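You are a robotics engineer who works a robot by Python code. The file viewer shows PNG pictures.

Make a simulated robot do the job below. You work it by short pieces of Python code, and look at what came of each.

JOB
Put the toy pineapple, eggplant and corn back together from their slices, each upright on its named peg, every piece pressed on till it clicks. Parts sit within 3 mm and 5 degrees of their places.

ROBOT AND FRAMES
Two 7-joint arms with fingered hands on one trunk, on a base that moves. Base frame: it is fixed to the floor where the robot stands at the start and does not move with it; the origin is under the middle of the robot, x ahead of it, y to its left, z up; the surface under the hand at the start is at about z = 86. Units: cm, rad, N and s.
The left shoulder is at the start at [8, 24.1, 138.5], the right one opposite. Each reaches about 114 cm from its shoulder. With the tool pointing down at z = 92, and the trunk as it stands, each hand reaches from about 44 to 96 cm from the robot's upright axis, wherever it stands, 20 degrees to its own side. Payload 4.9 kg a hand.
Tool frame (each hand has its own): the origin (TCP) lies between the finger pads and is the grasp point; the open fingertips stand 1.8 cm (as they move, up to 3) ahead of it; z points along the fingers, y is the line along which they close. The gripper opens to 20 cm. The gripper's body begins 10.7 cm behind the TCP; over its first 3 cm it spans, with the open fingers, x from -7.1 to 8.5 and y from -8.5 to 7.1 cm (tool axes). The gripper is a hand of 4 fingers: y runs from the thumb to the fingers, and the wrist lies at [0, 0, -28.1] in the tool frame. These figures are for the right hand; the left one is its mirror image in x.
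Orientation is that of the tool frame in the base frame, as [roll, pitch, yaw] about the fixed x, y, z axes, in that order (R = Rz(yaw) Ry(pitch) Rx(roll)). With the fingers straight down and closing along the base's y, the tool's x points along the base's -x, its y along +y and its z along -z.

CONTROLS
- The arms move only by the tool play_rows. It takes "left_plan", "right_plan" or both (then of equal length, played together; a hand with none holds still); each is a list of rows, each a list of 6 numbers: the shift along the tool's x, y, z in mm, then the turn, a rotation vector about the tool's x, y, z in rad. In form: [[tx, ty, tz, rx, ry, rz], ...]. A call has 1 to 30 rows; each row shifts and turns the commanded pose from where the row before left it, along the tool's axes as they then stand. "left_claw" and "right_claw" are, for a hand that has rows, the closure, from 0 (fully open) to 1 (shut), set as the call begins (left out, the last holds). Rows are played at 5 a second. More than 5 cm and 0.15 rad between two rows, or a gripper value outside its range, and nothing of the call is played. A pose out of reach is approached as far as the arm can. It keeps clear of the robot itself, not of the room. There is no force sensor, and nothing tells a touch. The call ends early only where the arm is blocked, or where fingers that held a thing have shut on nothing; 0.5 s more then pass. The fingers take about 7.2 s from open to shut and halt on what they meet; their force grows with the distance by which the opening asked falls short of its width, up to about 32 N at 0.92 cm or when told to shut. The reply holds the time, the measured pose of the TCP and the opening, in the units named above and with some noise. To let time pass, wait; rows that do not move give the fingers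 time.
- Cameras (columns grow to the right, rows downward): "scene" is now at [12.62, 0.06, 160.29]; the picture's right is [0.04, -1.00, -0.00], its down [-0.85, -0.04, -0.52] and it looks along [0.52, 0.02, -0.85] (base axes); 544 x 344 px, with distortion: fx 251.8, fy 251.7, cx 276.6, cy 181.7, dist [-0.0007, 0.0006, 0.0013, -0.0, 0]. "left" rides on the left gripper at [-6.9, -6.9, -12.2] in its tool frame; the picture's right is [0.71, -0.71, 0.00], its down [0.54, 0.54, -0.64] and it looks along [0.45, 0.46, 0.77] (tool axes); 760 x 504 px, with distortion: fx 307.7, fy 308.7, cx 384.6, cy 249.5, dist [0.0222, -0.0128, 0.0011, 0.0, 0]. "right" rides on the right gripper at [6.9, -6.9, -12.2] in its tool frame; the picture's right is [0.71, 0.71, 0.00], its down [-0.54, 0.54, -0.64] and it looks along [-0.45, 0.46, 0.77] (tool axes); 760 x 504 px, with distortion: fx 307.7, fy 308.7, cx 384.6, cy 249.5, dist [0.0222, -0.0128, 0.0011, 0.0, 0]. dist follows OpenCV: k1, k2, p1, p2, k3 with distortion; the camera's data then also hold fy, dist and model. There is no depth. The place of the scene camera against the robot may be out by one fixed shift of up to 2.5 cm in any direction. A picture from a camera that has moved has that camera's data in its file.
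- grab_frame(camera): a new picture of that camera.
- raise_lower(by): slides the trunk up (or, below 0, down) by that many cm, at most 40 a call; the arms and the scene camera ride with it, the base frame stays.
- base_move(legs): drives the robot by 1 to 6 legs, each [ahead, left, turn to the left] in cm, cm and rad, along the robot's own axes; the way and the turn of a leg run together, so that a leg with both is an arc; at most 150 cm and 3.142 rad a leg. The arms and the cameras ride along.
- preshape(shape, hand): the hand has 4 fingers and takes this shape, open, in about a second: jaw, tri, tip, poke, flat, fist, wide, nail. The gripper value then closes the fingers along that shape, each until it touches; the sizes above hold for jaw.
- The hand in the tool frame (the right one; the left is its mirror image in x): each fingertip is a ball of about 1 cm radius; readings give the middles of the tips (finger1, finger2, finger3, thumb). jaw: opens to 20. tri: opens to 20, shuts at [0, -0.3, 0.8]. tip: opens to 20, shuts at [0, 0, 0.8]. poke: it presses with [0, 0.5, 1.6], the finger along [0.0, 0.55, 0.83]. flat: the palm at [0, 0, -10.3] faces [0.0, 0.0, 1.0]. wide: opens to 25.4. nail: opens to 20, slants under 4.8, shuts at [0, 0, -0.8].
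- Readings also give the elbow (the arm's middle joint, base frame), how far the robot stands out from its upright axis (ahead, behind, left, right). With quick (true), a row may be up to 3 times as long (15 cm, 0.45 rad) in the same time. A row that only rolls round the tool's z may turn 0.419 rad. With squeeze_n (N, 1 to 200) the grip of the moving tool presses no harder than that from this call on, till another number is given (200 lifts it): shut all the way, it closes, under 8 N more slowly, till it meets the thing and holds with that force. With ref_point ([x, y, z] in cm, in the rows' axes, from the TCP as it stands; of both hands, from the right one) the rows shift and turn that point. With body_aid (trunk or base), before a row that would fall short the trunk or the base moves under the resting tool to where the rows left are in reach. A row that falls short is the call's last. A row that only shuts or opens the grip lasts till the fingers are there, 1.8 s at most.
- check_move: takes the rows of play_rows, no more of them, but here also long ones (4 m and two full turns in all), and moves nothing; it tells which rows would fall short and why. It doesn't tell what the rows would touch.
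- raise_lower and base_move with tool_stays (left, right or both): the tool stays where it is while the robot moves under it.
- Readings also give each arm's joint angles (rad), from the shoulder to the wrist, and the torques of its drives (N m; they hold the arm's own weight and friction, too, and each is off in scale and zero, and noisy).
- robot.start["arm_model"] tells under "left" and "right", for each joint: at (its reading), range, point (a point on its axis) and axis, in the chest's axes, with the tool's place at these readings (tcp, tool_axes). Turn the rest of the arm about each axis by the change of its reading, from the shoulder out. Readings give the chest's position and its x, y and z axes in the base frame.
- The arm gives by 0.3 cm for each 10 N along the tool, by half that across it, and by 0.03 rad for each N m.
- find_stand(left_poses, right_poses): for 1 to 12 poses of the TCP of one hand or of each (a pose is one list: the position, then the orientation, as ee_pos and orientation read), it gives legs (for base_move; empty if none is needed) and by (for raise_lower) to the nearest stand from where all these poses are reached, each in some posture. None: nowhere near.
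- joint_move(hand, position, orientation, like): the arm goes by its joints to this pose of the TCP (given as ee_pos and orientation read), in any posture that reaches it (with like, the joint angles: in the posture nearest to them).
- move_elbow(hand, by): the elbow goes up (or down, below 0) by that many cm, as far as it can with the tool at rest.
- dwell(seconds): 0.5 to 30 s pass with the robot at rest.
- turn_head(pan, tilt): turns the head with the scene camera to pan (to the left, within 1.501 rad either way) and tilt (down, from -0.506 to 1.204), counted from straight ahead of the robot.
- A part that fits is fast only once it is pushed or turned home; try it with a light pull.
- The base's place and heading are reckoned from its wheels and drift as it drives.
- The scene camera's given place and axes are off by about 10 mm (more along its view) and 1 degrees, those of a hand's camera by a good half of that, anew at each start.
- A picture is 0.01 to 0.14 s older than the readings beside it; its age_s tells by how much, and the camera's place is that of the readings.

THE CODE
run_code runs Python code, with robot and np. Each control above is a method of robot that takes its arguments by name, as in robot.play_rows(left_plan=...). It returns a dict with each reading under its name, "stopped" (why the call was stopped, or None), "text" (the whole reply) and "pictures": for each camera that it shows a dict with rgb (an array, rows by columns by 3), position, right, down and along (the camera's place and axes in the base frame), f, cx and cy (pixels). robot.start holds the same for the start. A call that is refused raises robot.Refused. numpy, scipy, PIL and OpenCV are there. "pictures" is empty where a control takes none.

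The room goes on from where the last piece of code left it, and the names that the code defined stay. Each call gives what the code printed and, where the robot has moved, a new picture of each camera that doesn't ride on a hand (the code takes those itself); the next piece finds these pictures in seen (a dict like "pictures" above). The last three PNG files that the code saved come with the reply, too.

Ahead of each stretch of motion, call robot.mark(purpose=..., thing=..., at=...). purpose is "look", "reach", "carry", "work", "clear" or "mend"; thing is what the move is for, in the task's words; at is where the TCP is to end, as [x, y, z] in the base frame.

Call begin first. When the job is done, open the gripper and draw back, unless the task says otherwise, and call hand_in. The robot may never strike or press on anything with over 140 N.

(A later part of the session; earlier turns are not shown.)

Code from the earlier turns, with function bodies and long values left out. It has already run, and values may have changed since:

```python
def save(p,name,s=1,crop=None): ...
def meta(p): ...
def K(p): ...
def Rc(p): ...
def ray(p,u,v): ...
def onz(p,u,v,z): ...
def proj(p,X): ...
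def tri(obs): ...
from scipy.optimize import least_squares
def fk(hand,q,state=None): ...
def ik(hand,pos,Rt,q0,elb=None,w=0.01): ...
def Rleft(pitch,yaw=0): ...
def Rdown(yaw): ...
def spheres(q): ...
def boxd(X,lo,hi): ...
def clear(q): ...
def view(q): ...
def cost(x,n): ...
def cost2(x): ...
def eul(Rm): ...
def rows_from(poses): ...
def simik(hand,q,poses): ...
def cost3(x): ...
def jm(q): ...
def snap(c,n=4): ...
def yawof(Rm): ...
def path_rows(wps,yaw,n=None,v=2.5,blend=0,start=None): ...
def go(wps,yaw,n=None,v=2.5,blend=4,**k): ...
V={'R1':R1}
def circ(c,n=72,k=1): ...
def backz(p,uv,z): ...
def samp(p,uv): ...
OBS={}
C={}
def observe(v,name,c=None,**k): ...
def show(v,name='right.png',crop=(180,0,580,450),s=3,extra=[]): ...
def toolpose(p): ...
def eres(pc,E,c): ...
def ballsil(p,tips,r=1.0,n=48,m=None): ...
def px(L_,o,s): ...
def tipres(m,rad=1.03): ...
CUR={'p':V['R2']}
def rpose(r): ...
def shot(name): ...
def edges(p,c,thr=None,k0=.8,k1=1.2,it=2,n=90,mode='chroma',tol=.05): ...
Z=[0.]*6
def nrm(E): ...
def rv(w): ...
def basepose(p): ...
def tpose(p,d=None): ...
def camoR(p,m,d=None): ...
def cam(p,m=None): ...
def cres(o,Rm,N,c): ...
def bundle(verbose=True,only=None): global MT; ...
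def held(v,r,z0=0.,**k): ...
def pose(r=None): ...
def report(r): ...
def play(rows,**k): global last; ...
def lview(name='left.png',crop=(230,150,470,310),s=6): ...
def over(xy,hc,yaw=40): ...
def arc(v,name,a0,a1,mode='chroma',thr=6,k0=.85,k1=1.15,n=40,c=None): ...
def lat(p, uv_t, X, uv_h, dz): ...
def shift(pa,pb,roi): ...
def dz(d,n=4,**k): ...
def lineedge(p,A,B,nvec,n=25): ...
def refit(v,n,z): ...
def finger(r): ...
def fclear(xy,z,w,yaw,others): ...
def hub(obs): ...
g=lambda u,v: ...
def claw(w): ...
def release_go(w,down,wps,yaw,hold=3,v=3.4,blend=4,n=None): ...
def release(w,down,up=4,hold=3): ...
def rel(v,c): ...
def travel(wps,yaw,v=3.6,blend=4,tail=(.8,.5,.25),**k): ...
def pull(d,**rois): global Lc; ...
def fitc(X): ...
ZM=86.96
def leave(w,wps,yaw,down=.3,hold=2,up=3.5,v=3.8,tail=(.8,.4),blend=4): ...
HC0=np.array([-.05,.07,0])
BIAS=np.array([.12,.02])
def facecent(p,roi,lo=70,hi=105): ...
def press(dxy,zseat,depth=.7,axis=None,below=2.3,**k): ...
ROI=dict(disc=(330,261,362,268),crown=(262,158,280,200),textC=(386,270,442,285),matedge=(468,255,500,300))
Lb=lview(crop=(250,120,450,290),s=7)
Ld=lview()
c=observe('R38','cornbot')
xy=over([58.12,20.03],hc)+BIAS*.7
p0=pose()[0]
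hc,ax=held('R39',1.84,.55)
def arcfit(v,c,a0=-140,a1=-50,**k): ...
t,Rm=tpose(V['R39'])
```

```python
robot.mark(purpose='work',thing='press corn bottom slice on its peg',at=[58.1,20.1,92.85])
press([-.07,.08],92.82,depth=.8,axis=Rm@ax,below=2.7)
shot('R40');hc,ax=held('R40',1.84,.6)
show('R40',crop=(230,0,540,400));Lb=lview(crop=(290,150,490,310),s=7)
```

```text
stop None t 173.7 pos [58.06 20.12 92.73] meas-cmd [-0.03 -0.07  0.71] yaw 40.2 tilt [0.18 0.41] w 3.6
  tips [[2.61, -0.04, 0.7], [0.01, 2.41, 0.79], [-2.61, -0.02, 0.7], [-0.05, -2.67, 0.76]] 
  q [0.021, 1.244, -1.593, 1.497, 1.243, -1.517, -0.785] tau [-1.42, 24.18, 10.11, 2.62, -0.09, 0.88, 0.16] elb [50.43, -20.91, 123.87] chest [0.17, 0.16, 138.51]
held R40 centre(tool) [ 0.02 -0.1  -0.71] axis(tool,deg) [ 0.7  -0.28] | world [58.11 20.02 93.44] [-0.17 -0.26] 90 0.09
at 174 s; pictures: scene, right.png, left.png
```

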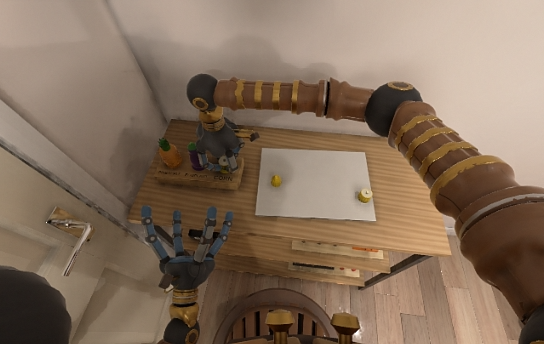

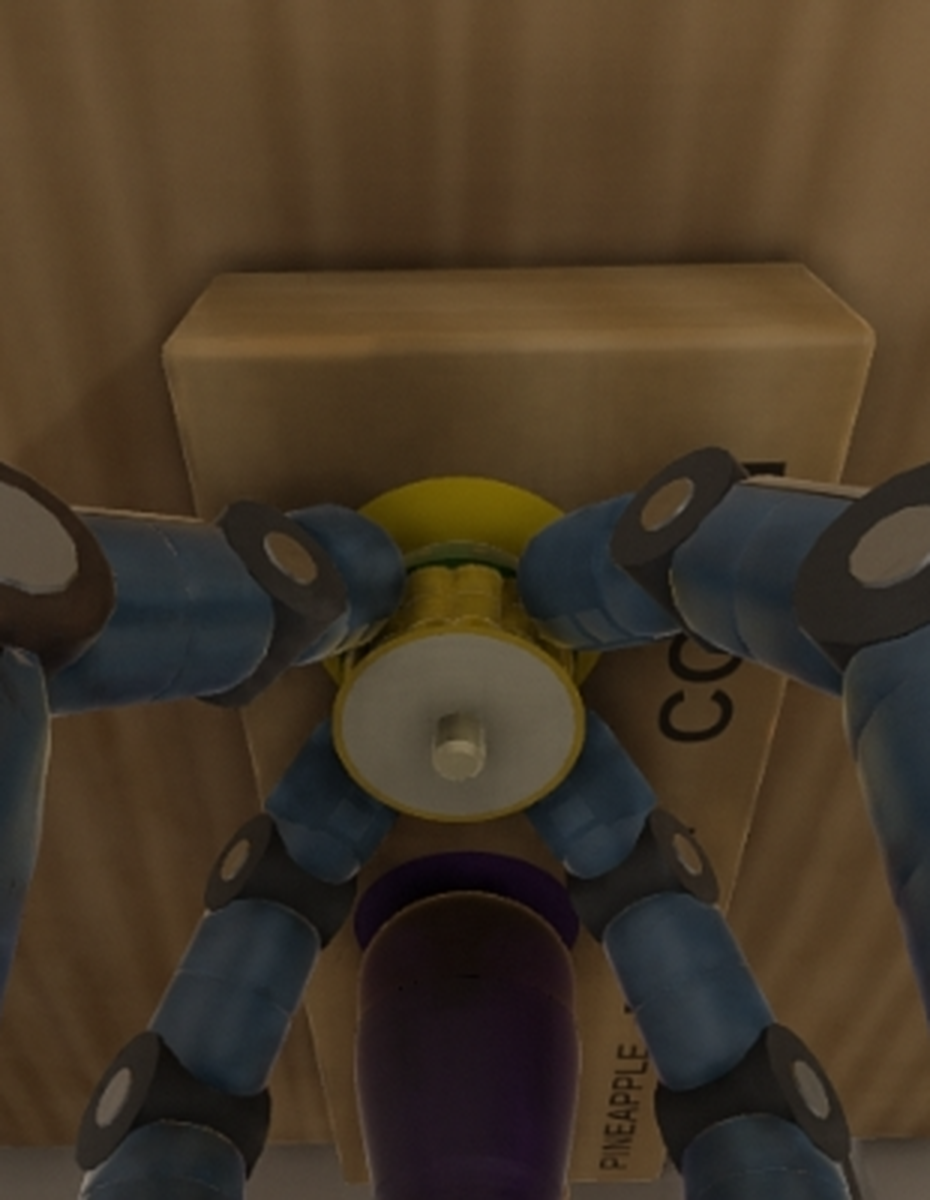

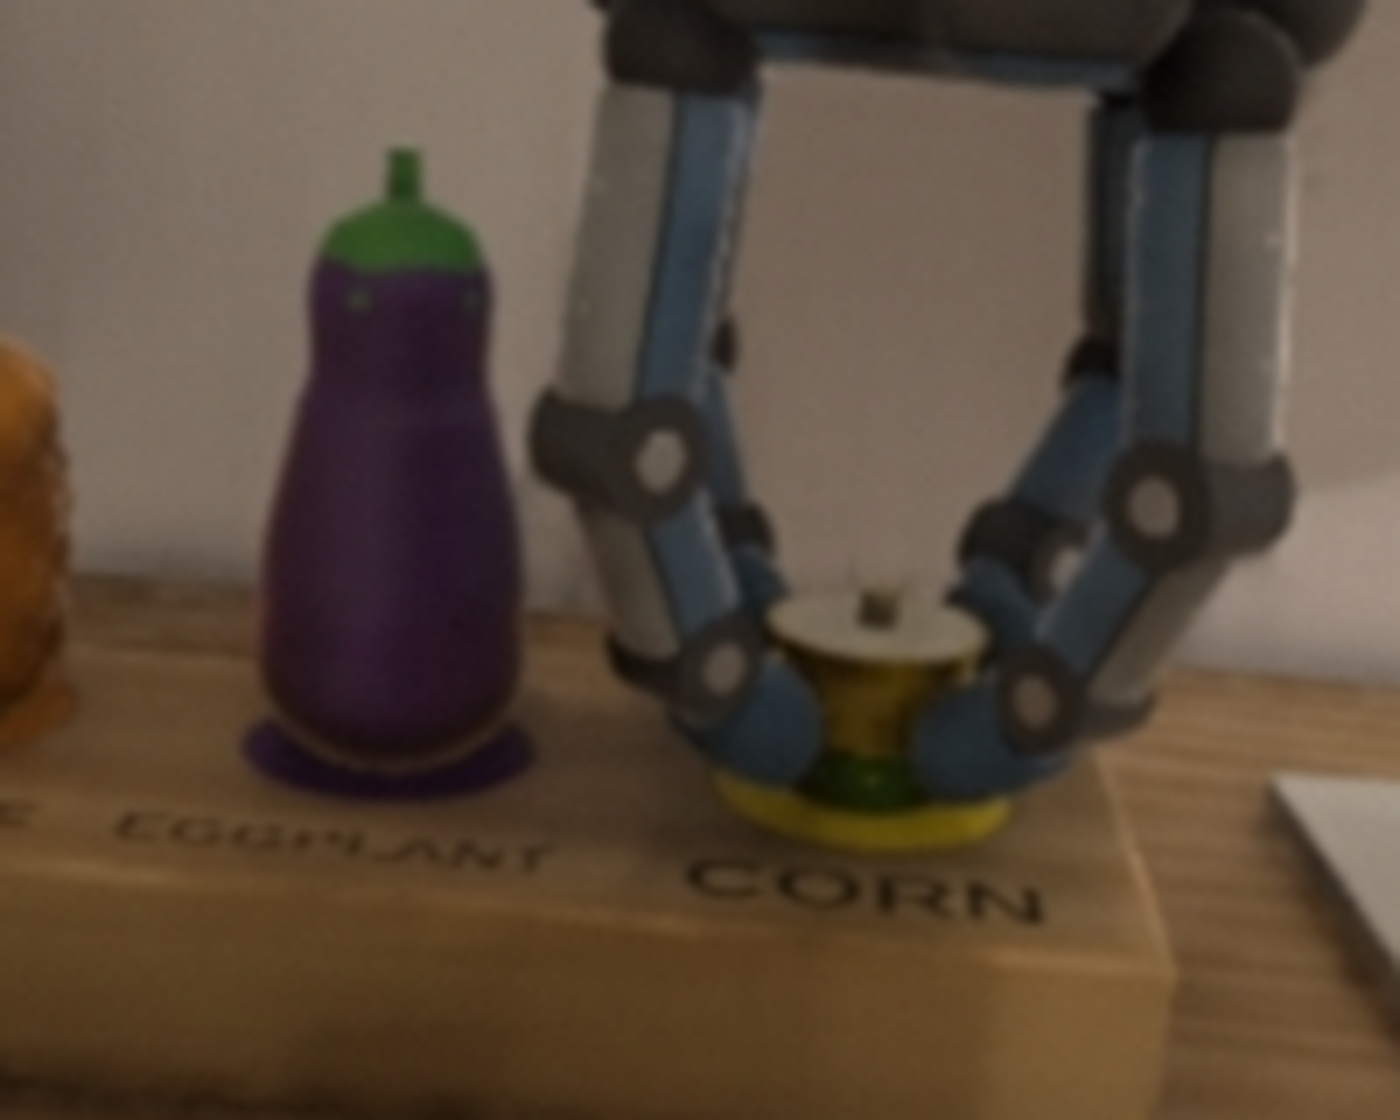

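```python
ROI=dict(dCfront=(398,266,428,274),textC=(386,271,442,285),egg=(334,168,358,192),crown=(262,158,280,200),matedge=(468,255,490,285))
robot.mark(purpose='work',thing='light pull on corn bottom slice',at=[58.1,20.1,93.05])
pull(1.0,piece=(402,232,428,248),hand=(368,205,392,226))
```

```text
stop None t 174.9 pos [57.98 20.22 92.98] meas-cmd [-0.12  0.04 -0.04] yaw 40.2 tilt [0.09 0.44] w 3.58
  tips [[2.61, -0.04, 0.7], [0.01, 2.41, 0.79], [-2.61, -0.02, 0.7], [-0.05, -2.67, 0.76]] 
  q [0.026, 1.246, -1.59, 1.506, 1.244, -1.524, -0.78] tau [0.03, 35.1, 17.81, 5.23, 0.08, -0.32, 0.19] elb [50.53, -20.93, 124.01] chest [0.32, 0.25, 138.37]
{'piece': [0.34, -1.21], 'hand': [0.55, -2.13], 'dCfront': [0.78, -1.0], 'textC': [0.48, -1.16], 'egg': [-0.21, -1.12], 'crown': [-0.35, -0.53], 'matedge': [0.77, 0.0]}
at 175 s; pictures: scene, left.png
```

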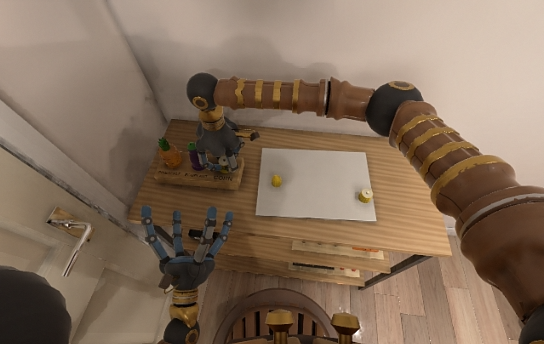

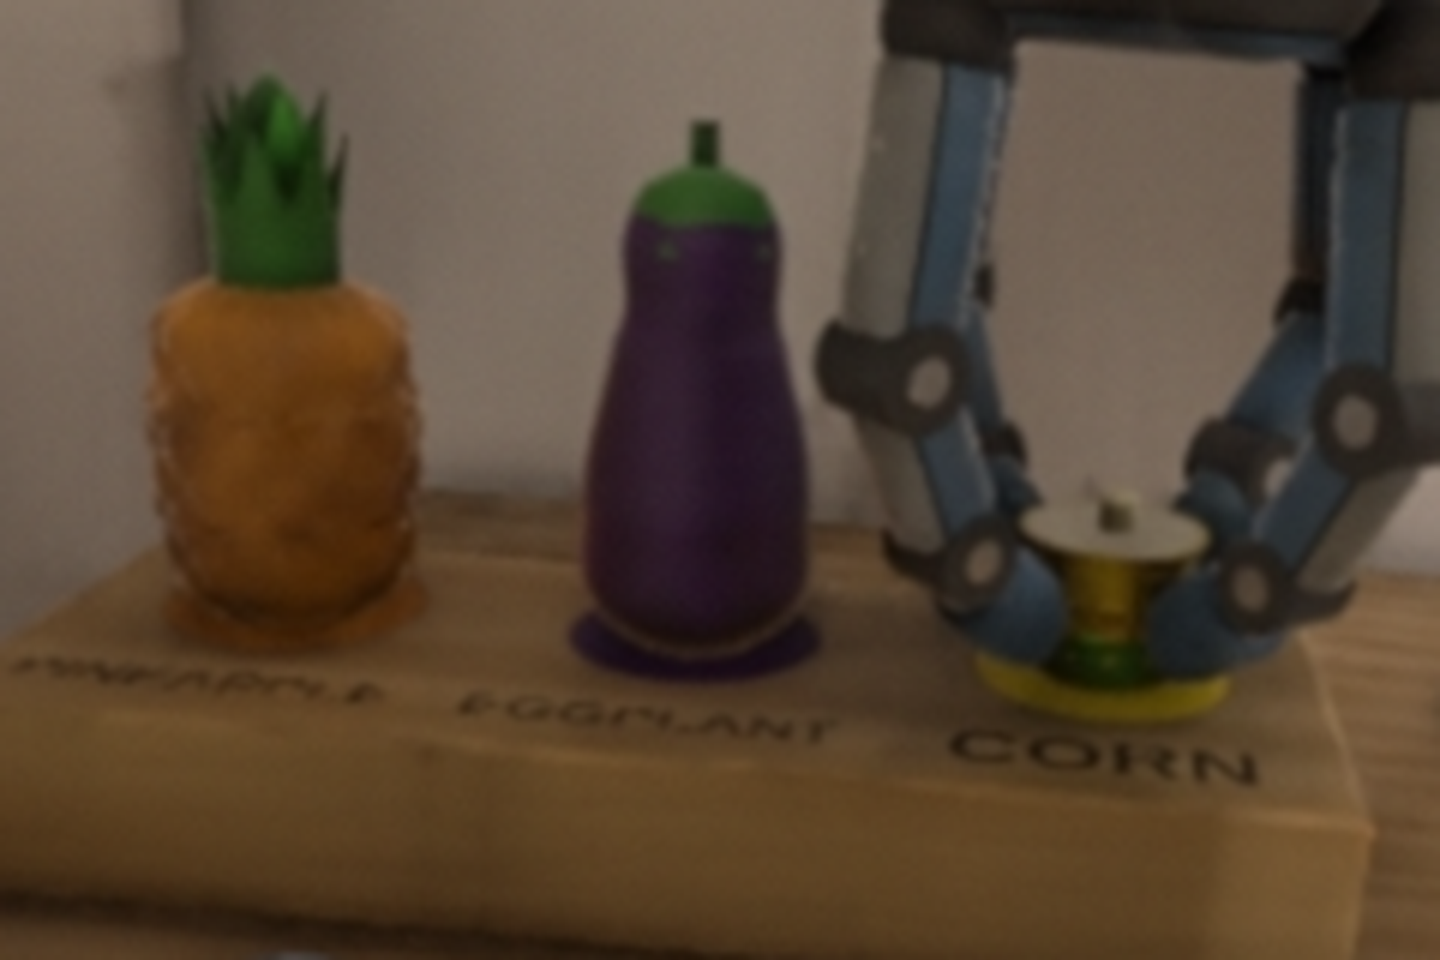

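```python
robot.mark(purpose='clear',thing='corn bottom slice',at=[58.1,20.1,92.6])
dz(-.45,2)
xy=over(C['cornmid'],HC0,40)+[.18,0]
robot.mark(purpose='reach',thing='corn middle slice',at=[49.8,-26.0,89.35])
leave(5.6,[[57.5,15,98.5],[*xy,97.5],[*xy,93.8]],40,down=0,hold=2,up=3.8)
shot('R41');Ld=lview();c=observe('R41','cornmid');print(rel('R41',c))
print({n:shift(Lb,Ld,roi).round(2).tolist() for n,roi in dict(piece=(406,238,424,248),green=(408,256,420,268),**ROI).items()})
show('R41',crop=(180,0,600,400),s=2)
```

```text
stop None t 175.5 pos [58.   20.13 92.74] meas-cmd [-0.09 -0.06  0.17] yaw 40.2 tilt [0.19 0.42] w 3.59
  tips [[2.61, -0.04, 0.7], [0.01, 2.41, 0.79], [-2.61, -0.02, 0.7], [-0.05, -2.67, 0.76]] 
  q [0.024, 1.243, -1.59, 1.504, 1.239, -1.52, -0.782] tau [-1.59, 30.58, 15.8, 4.56, 0.36, 0.48, 0.09] elb [50.49, -20.85, 124.08] chest [0.3, 0.2, 138.39]
stop None t 182.3 pos [ 49.84 -26.02  93.89] meas-cmd [-0.18  0.04  0.09] yaw 39.8 tilt [0.1  0.08] w 5.7
  tips [[3.78, 0.01, 0.81], [-0.01, 3.78, 0.85], [-3.76, -0.05, 0.87], [0.01, -3.68, 0.79]] 
  q [1.152, 1.309, -1.861, 2.244, 1.183, -1.517, -1.124] tau [0.17, 22.53, 12.95, 4.37, 0.03, -0.4, 0.22] elb [28.89, -61.44, 125.94] chest [0.21, -0.09, 138.59]
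R41 cornmid [ 49.78 -26.08  90.23   1.65] 90 0.005
[-0.06 -0.06 -3.65]
{'piece': [-0.83, 0.03], 'green': [-0.85, 0.57], 'dCfront': [0.61, -7.93], 'textC': [-1.02, 0.12], 'egg': [-1.23, 0.21], 'crown': [-1.18, 0.13], 'matedge': [-0.42, 0.2]}
at 182 s; pictures: scene, left.png, right.png
```

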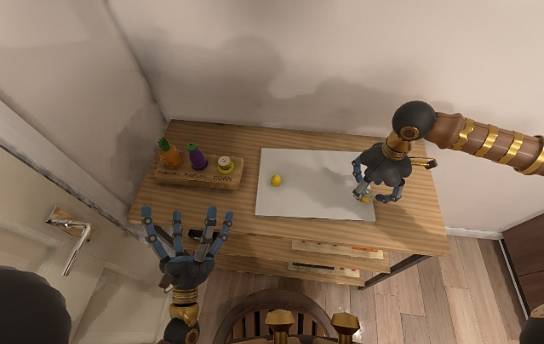

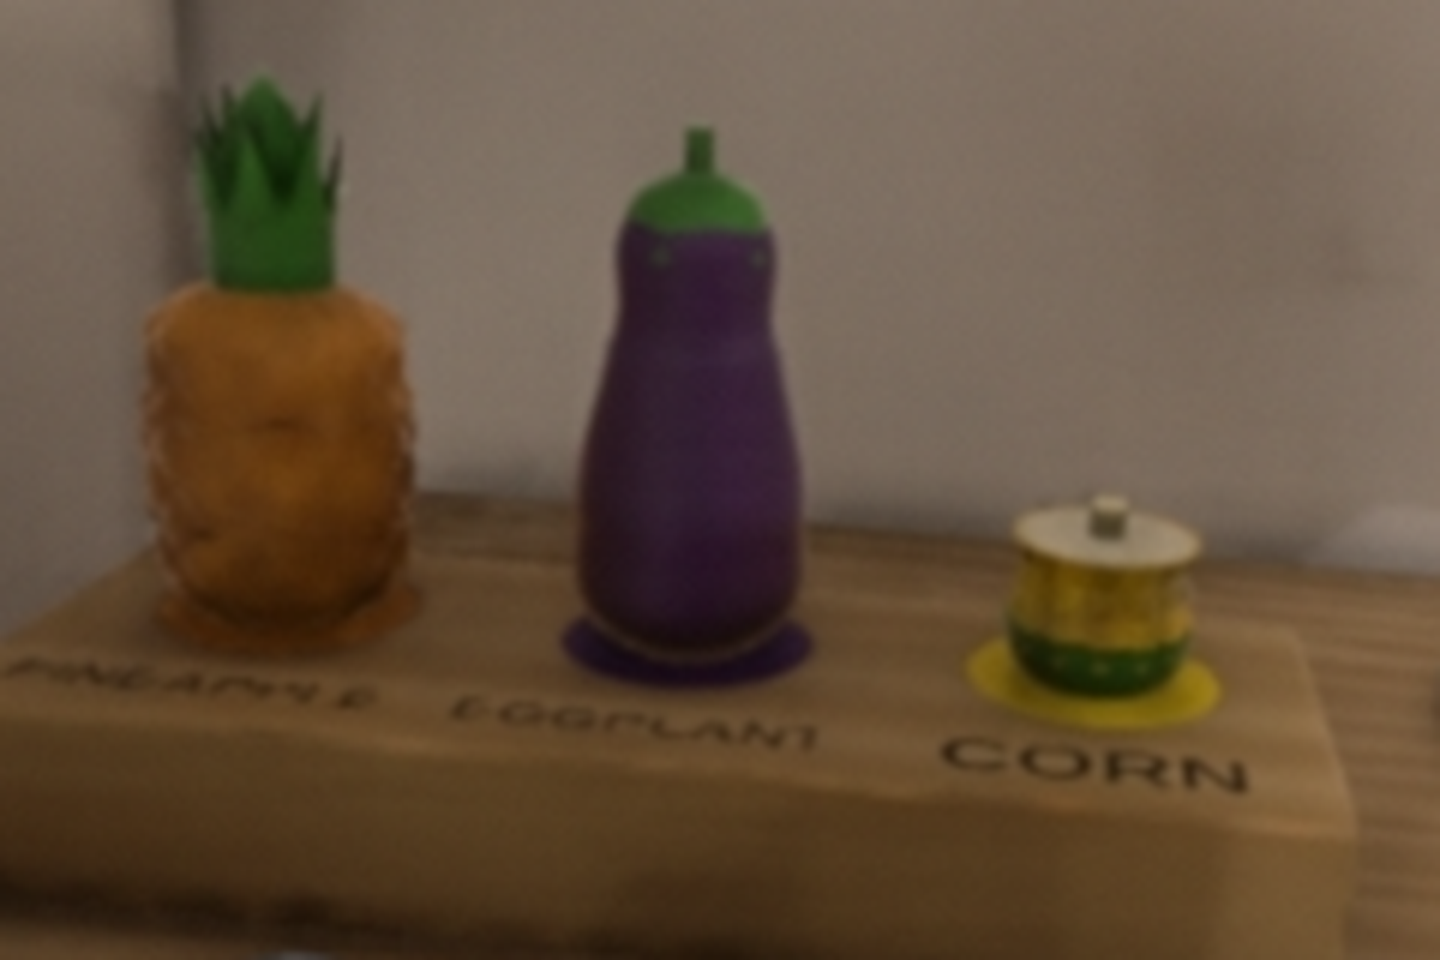

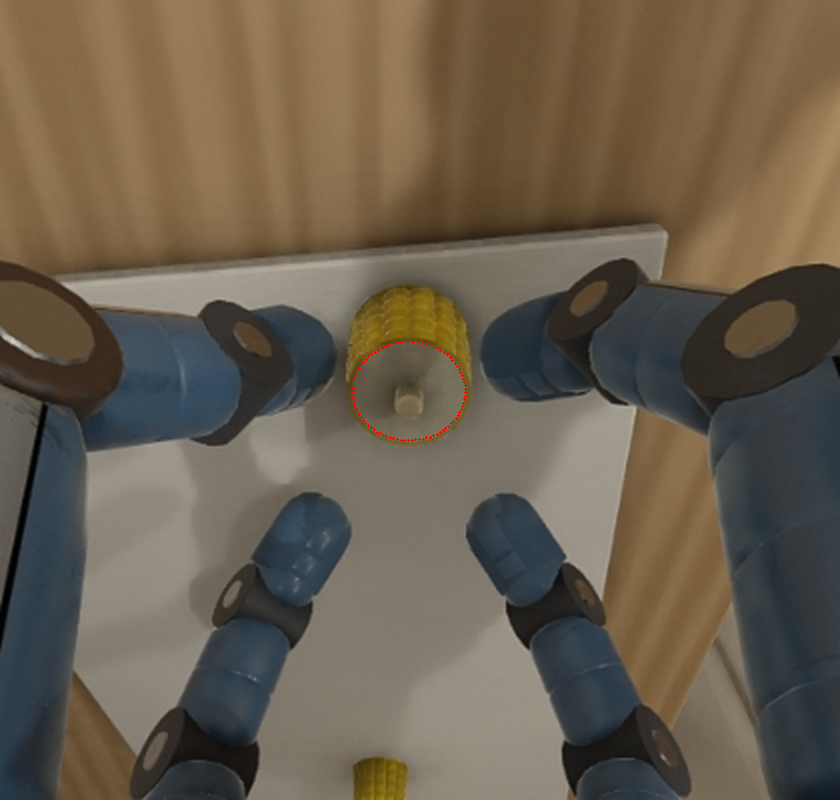

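```python
LCbot=Lb
xy=pose()[0][:2]+[-.03,-.1]
go([[*xy,92.3],[*xy,89.25]],40,n=6,blend=.5)
shot('R42');c=observe('R42','cornmid');print(rel('R42',c));held('R42',1.655,.85)
assert np.linalg.norm(rel('R42',c)[:2])<.4
play([Z]*4,right_claw=1.0,squeeze_n=20)
shot('G9');hc,ax=held('G9',1.655,.9);show('G9','a.png',crop=(200,0,650,400),s=2)
assert np.degrees(np.linalg.norm(ax[:2]))<2
robot.mark(purpose='carry',thing='corn middle slice',at=[58.1,20.05,95.8])
xy=over([58.08,20.06],hc)+BIAS*.7;p0=pose()[0]
travel([[p0[0],p0[1],97],[*xy,101],[*xy,97.1]],40)
shot('R43');hc,ax=held('R43',1.655,.9)
d,sd=arcfit('R43',[58.1,20.06,90.27,2.78],mode='raw',thr=15);t,Rm=tpose(V['R43']);print('disc',d,sd,'bottom',t+Rm@(hc+3.3*ax))
show('R43',crop=(230,0,540,400),extra=[circ([*d,93.5,1.84])]);lview(crop=(290,150,490,310),s=7)
```

```text
stop None t 183.9 pos [ 49.91 -26.11  89.36] meas-cmd [-0.07  0.04  0.11] yaw 39.8 tilt [0.16 0.02] w 5.7
  tips [[3.78, 0.01, 0.81], [-0.01, 3.78, 0.85], [-3.76, -0.05, 0.87], [0.01, -3.68, 0.79]] 
  q [1.159, 1.262, -1.939, 2.194, 1.101, -1.468, -1.148] tau [0.1, 21.78, 13.69, 5.17, -0.17, 0.04, 0.23] elb [28.29, -61.31, 123.75] chest [0.21, -0.09, 138.59]
R42 cornmid [ 49.88 -25.94  90.23   1.65] 90 0.006
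[-0.03  0.17  0.88]
held R42 centre(tool) [-0.08  0.14 -0.89] axis(tool,deg) [ 0.34 -0.08] | world [ 49.88 -25.95  90.24] [-0.05 -0.27] 90 0.09
stop None t 185.9 pos [ 49.91 -26.11  89.35] meas-cmd [-0.07  0.05  0.1 ] yaw 39.8 tilt [0.16 0.02] w 3.65
  tips [[2.66, -0.11, 0.68], [0.01, 2.48, 0.67], [-2.41, -0.01, 0.68], [0.0, -2.62, 0.76]] 
  q [1.159, 1.262, -1.939, 2.194, 1.101, -1.468, -1.148] tau [0.18, 22.37, 13.05, 5.38, -0.01, -0.28, 0.08] elb [28.29, -61.31, 123.75] chest [0.21, -0.09, 138.59]
held G9 centre(tool) [ 0.1 -0.  -1. ] axis(tool,deg) [ 0.46 -0.09] | world [ 49.83 -26.17  90.36] [-0.13 -0.34] 90 0.08
stop None t 191.6 pos [58.2  20.23 97.34] meas-cmd [-0.04  0.09  0.24] yaw 39.8 tilt [ 0.14 -0.  ] w 3.67
  tips [[2.66, -0.11, 0.68], [0.01, 2.48, 0.67], [-2.4, -0.17, 0.66], [0.0, -2.62, 0.76]] 
  q [0.021, 1.293, -1.55, 1.529, 1.288, -1.578, -0.761] tau [1.1, 33.05, 15.43, 4.0, 0.15, -0.32, 0.13] elb [50.97, -21.15, 126.28] chest [0.37, 0.2, 138.53]
held R43 centre(tool) [ 0.11 -0.03 -1.04] axis(tool,deg) [ 0.7  -0.18] | world [58.13 20.14 98.38] [-0.28 -0.59] 90 0.08
arc R43 tmp 38 [-0.01  0.   -0.06 -0.02 -0.06 -0.05 -0.06 -0.06 -0.06 -0.07]
disc [58.06 20.11] 0.011475895365807587 bottom [58.11 20.1  95.08]
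at 192 s; pictures: scene, a.png, right.png, left.png
```

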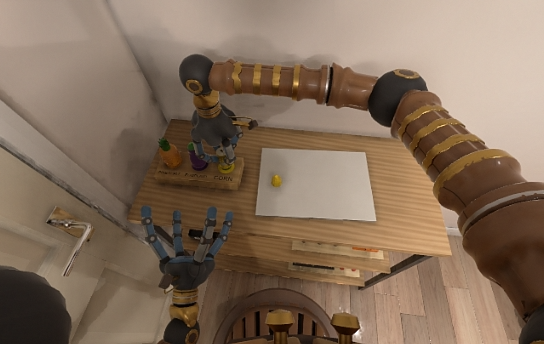

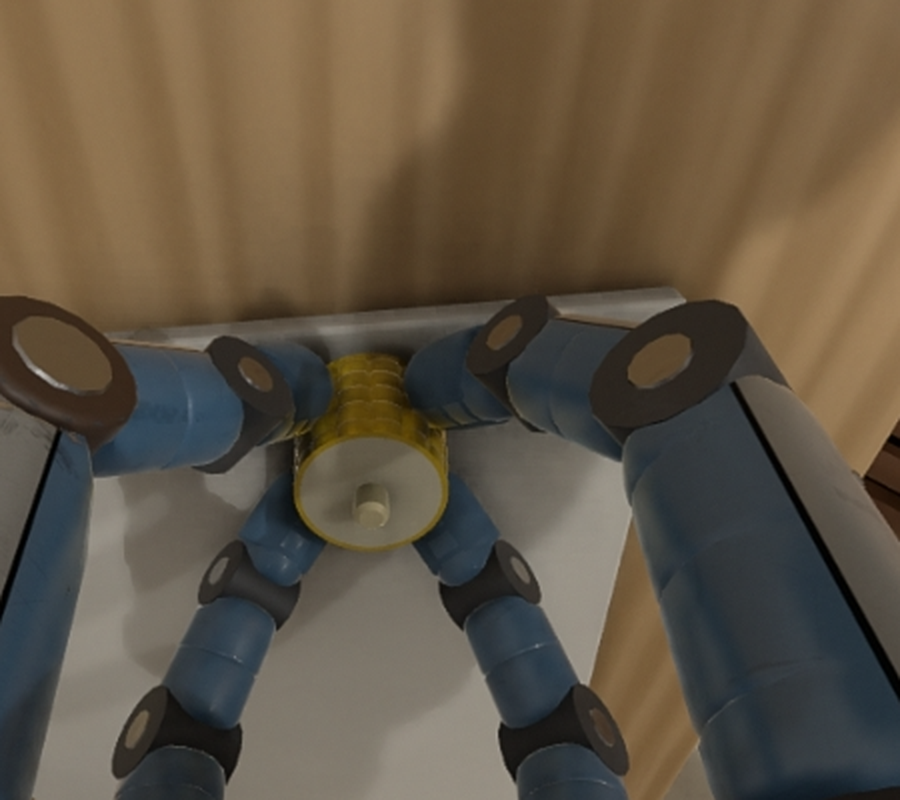

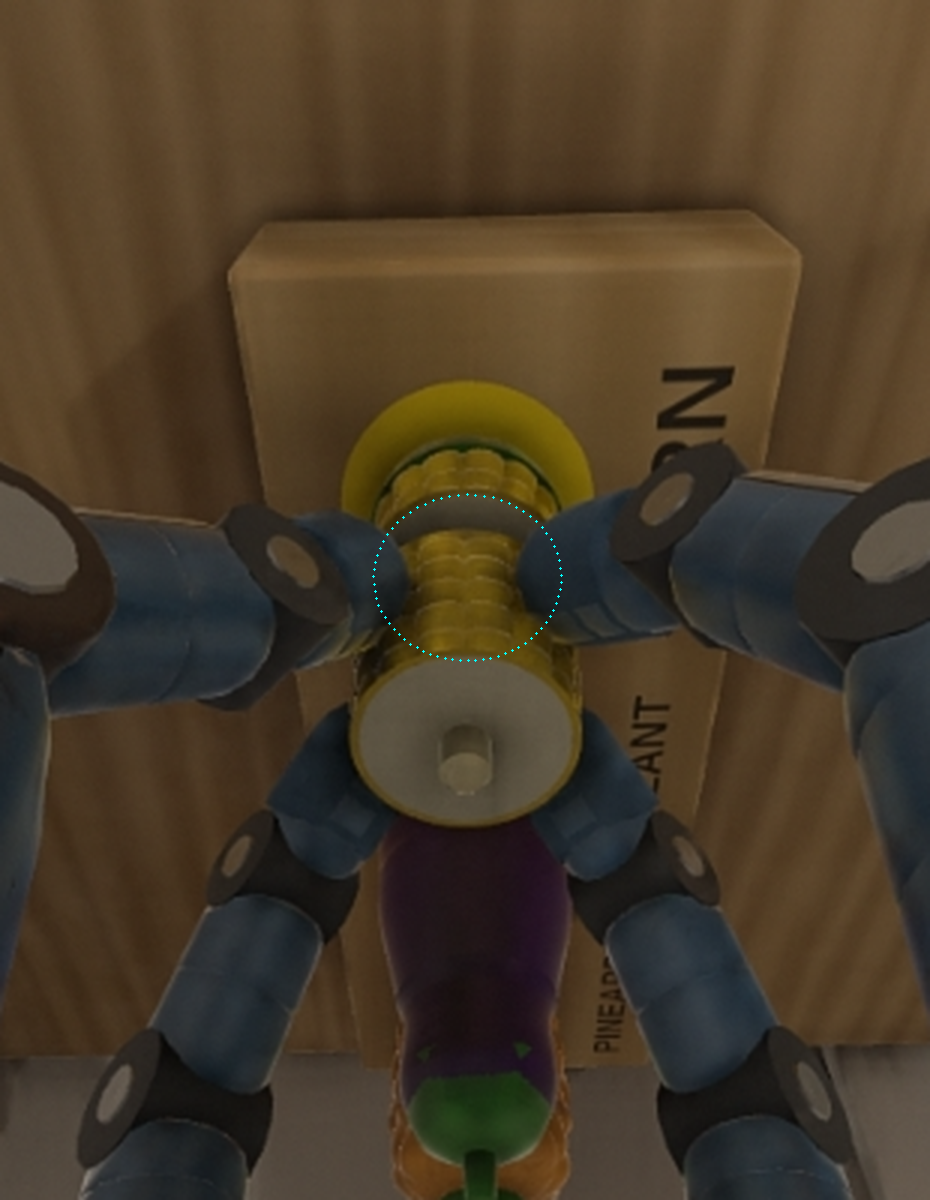

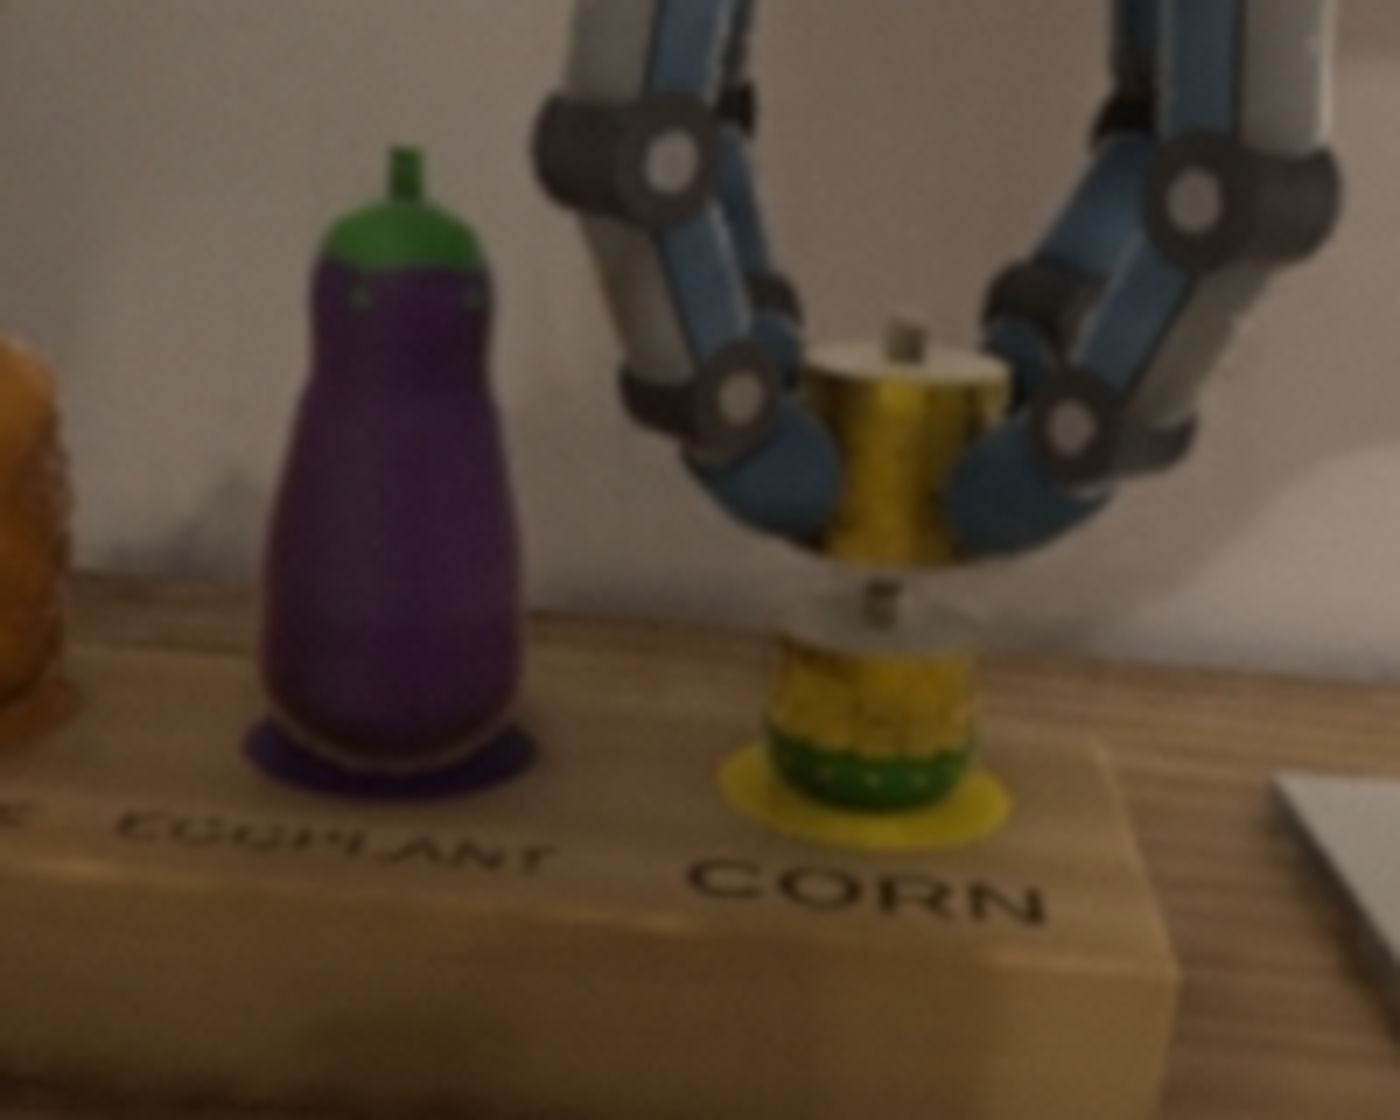

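```python
La=CUR['l']
robot.mark(purpose='work',thing='press corn middle slice on',at=[58.15,20.15,95.65])
press([-.05,0],95.65,depth=.8,axis=Rm@ax,below=2.25)
shot('R44');hc,ax=held('R44',1.655,1.05)
show('R44',crop=(230,0,540,400));Lb=lview(crop=(290,150,490,310),s=7)
```

```text
stop None t 193.6 pos [58.14 20.18 95.64] meas-cmd [-0.04  0.06  0.79] yaw 39.8 tilt [0.19 0.42] w 3.71
  tips [[2.66, -0.11, 0.68], [0.01, 2.48, 0.67], [-2.4, -0.17, 0.66], [0.0, -2.62, 0.76]] 
  q [0.026, 1.269, -1.56, 1.52, 1.265, -1.557, -0.77] tau [0.06, 25.16, 9.82, 0.46, -0.42, 0.29, 0.18] elb [50.57, -20.91, 125.46] chest [0.19, 0.14, 138.44]
held R44 centre(tool) [ 0.11 -0.01 -1.09] axis(tool,deg) [ 0.69 -0.22] | world [58.06 20.09 96.73] [-0.2  -0.19] 90 0.07
at 194 s; pictures: scene, right.png, left.png
```

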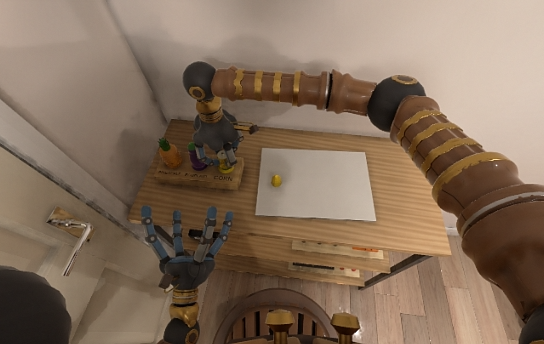

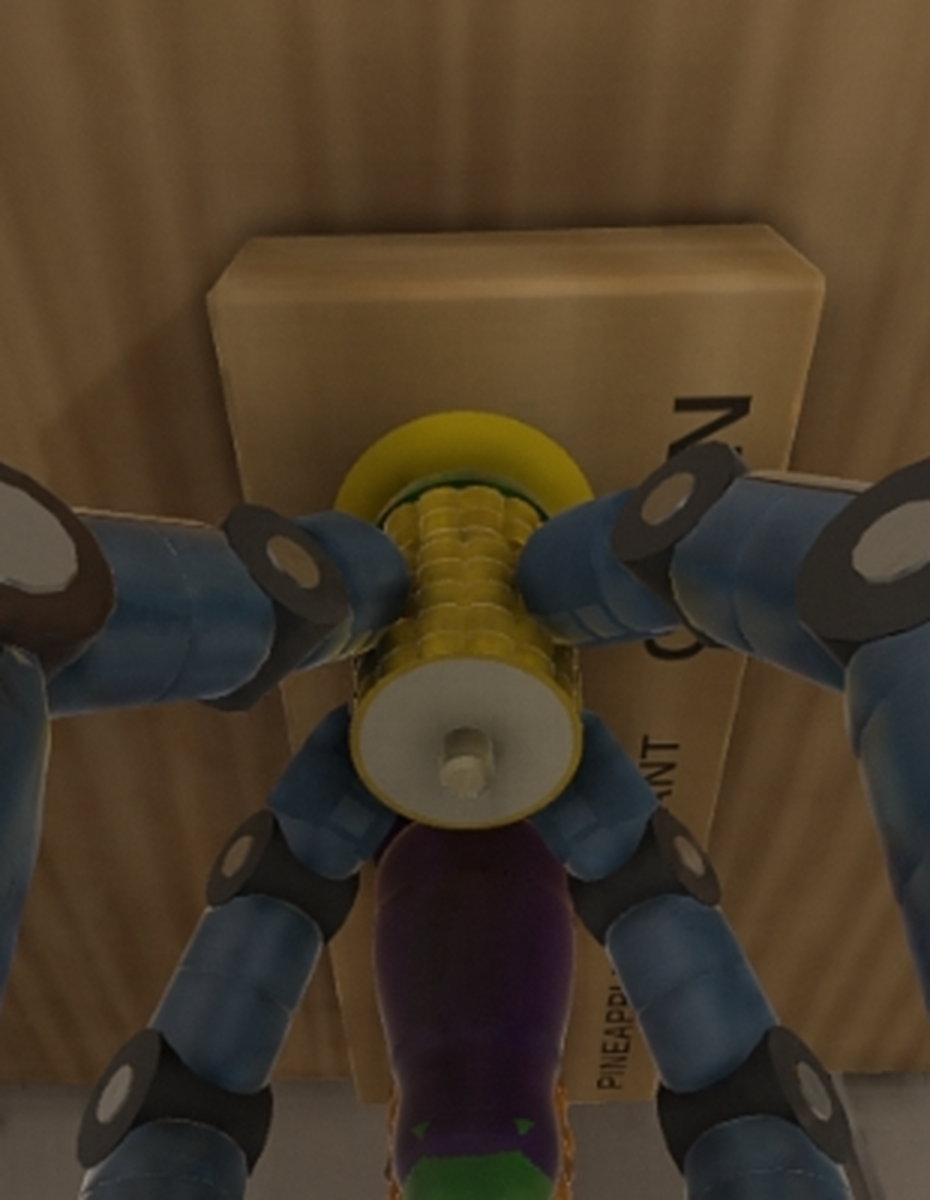

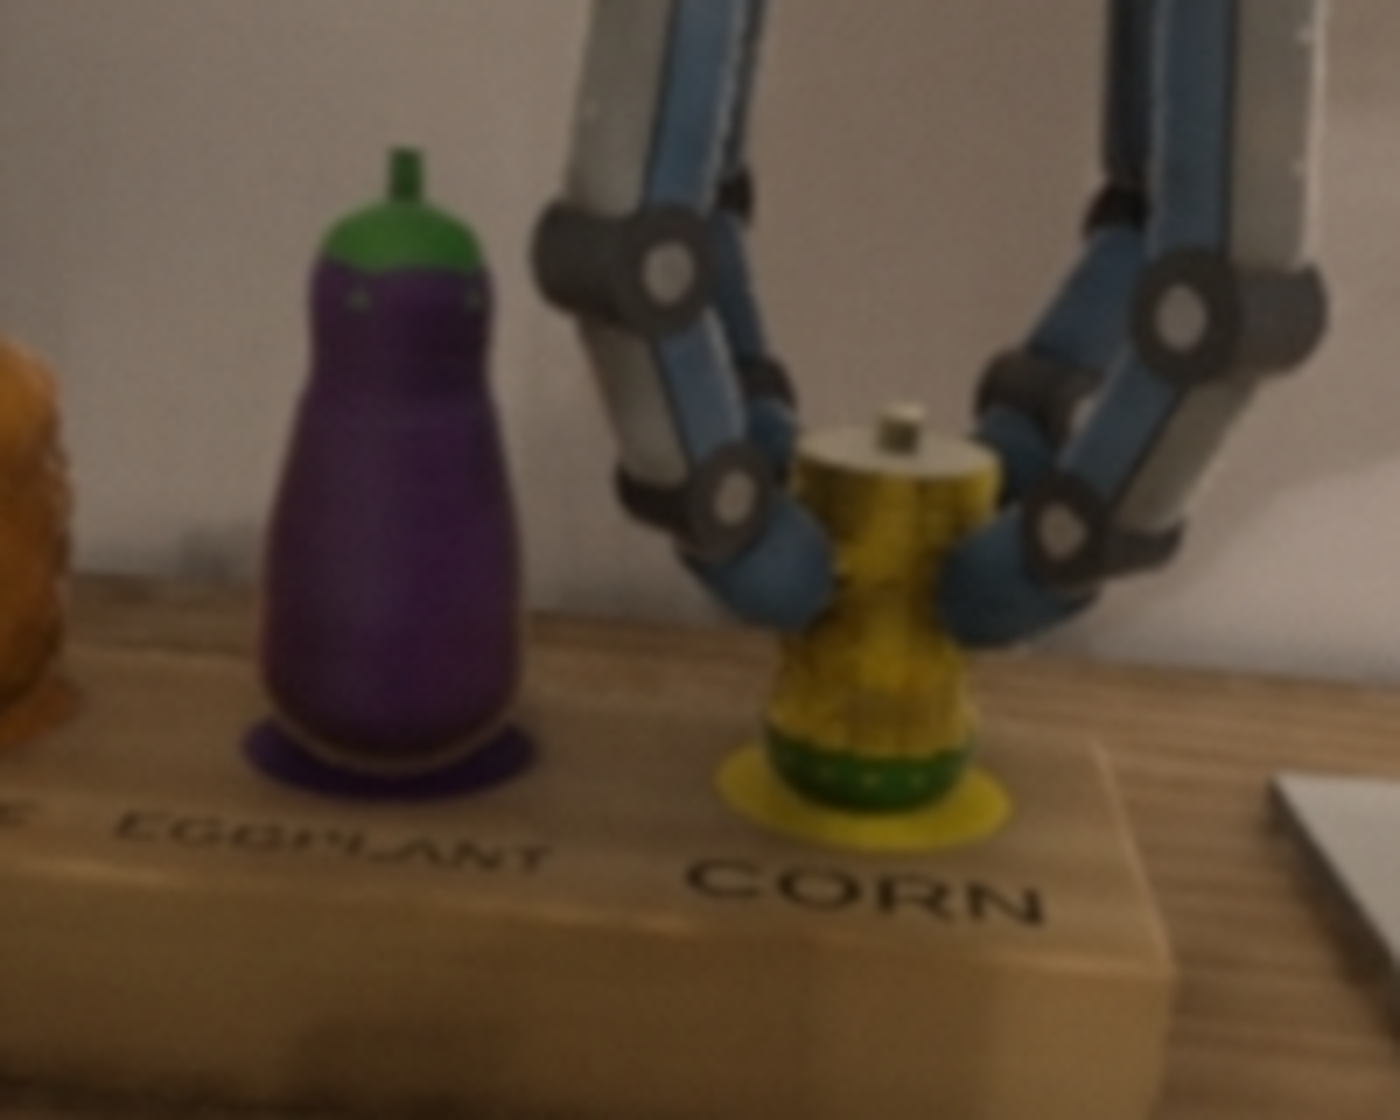

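```python
ROI.pop('dCfront')
robot.mark(purpose='work',thing='light pull on corn middle slice',at=[58.15,20.15,95.85])
pull(1.0,piece=(406,206,432,222),green=(402,254,428,268))
X=np.vstack([backz(cam(V['G8']),px([(1036,435),(1045,385),(1075,345),(1115,310),(1160,285),(1210,277)],(200,0),3),ZM),backz(cam(V['G3']),px([(420,668),(445,648),(485,640),(525,646),(555,668)],(200,80),3),ZM),backz(cam(V['G6']),px([(602,935),(612,912),(640,895),(675,889)],(200,0),3),ZM)])
ct,sd=fitc(X);print(ct,sd)
for z in [90.5,91,91.5]: print(backz(cam(V['G8']),[px((1308,510),(200,0),3)],z))
```

```text
stop None t 194.6 pos [58.09 20.07 95.66] meas-cmd [-0.09 -0.05 -0.19] yaw 39.8 tilt [0.09 0.36] w 3.69
  tips [[2.66, -0.11, 0.68], [0.01, 2.48, 0.67], [-2.4, -0.17, 0.66], [0.0, -2.62, 0.76]] 
  q [0.026, 1.269, -1.559, 1.527, 1.265, -1.562, -0.766] tau [0.53, 33.25, 16.85, 3.91, 0.15, -0.04, 0.35] elb [51.08, -21.11, 125.08] chest [0.47, 0.27, 138.36]
{'piece': [0.56, -0.46], 'green': [0.5, 0.0], 'textC': [0.54, -0.1], 'egg': [0.24, -0.41], 'crown': [0.2, -0.55], 'matedge': [0.58, -0.04]}
[54.37  2.98  1.74] 0.04915433900440113
[[53.96  3.29 90.5 ]]
[[54.37  3.01 91.  ]]
[[54.79  2.73 91.5 ]]
at 195 s; pictures: scene, left.png
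```

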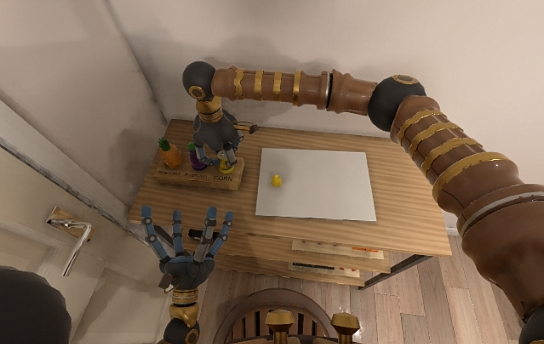

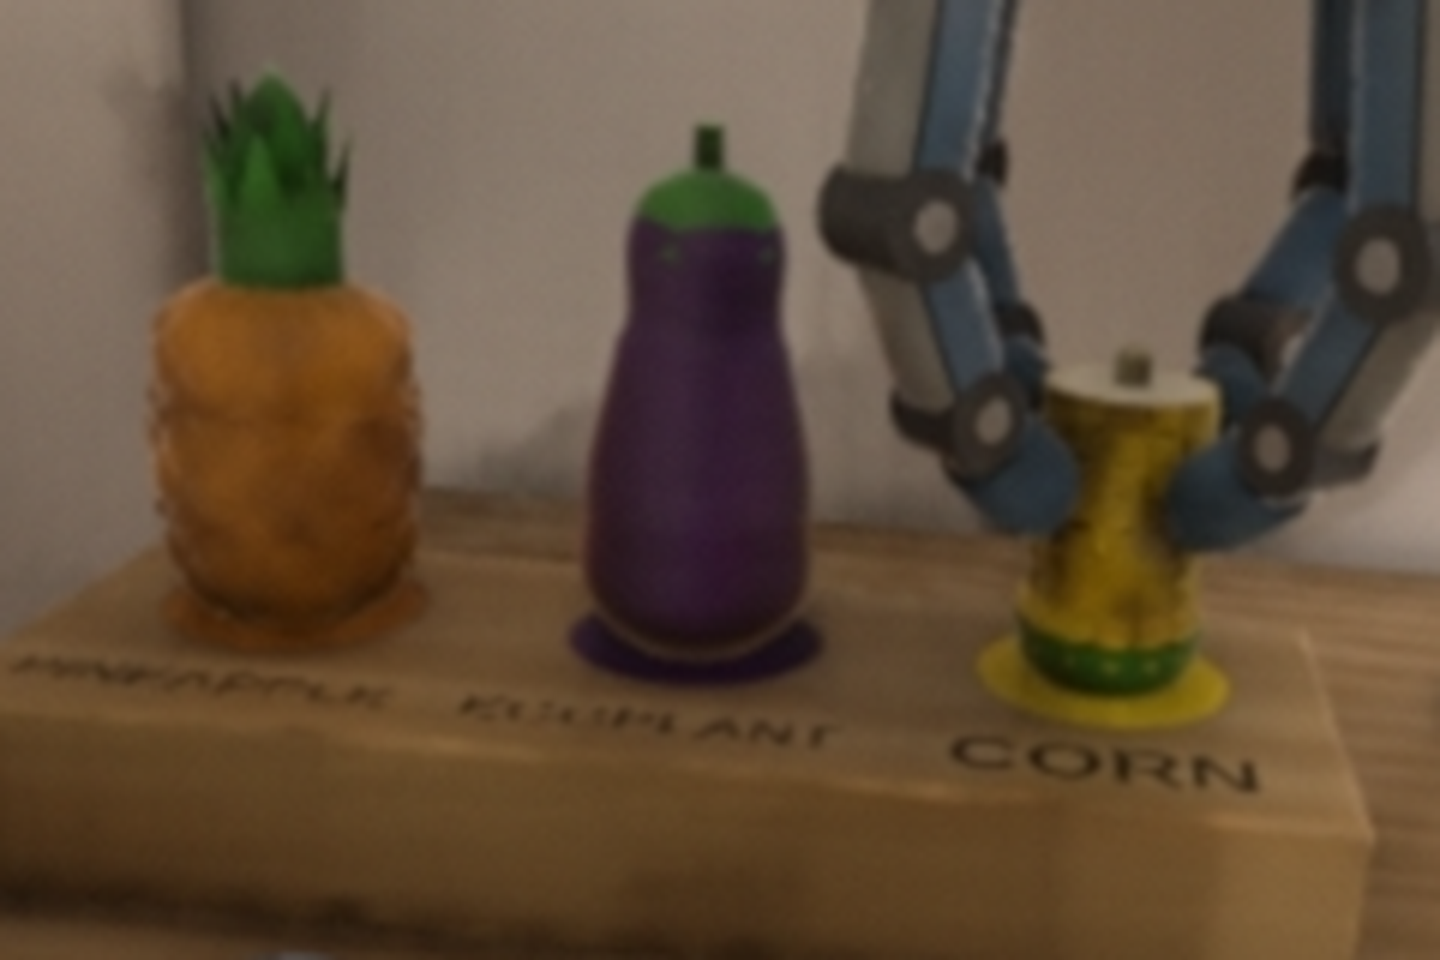

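```python
LCmid=Lb
robot.mark(purpose='clear',thing='corn middle slice',at=[58.15,20.15,95.5])
dz(-.35,2)
xy=over(ct,HC0,40)+[.13,0]
robot.mark(purpose='reach',thing='corn tip',at=[54.4,2.95,89.0])
leave(5.1,[[57.5,16,100.5],[*xy,98],[*xy,94]],40,down=0,hold=2,up=4,v=3)
shot('R45');Ld=lview()
print({n:shift(Lb,Ld,roi).round(2).tolist() for n,roi in dict(piece=(408,212,430,222),green=(402,254,428,268),**ROI).items()})
show('R45',crop=(230,60,540,330),s=4,extra=[circ([ct[0],ct[1],ZM,ct[2]],36),circ([ct[0],ct[1],91,.42],16)])
```

```text
stop None t 195.2 pos [58.11 20.07 95.66] meas-cmd [-0.07 -0.05  0.16] yaw 39.8 tilt [0.19 0.43] w 3.69
  tips [[2.64, 0.01, 0.71], [0.01, 2.48, 0.67], [-2.4, -0.17, 0.66], [0.0, -2.62, 0.76]] 
  q [0.03, 1.267, -1.559, 1.529, 1.262, -1.56, -0.766] tau [0.56, 30.25, 13.61, 3.63, 0.68, -1.03, 0.22] elb [50.95, -21.13, 125.06] chest [0.44, 0.27, 138.4]
stop None t 199.8 pos [54.52  2.91 94.06] meas-cmd [0.02 0.02 0.06] yaw 39.8 tilt [-0.    0.07] w 5.21
  tips [[3.46, -0.06, 0.86], [-0.12, 3.51, 0.82], [-3.44, 0.05, 0.82], [0.04, -3.48, 0.75]] 
  q [0.436, 1.237, -1.693, 1.929, 1.215, -1.576, -0.754] tau [0.26, 25.55, 14.74, 4.9, 0.1, -0.09, 0.21] elb [47.9, -38.25, 123.33] chest [0.26, 0.1, 138.54]
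{'piece': [-0.02, 0.0], 'green': [0.06, 0.19], 'textC': [0.03, 0.06], 'egg': [-0.27, 0.02], 'crown': [-0.32, 0.09], 'matedge': [-0.0, 0.07]}
at 200 s; pictures: scene, left.png, right.png
```

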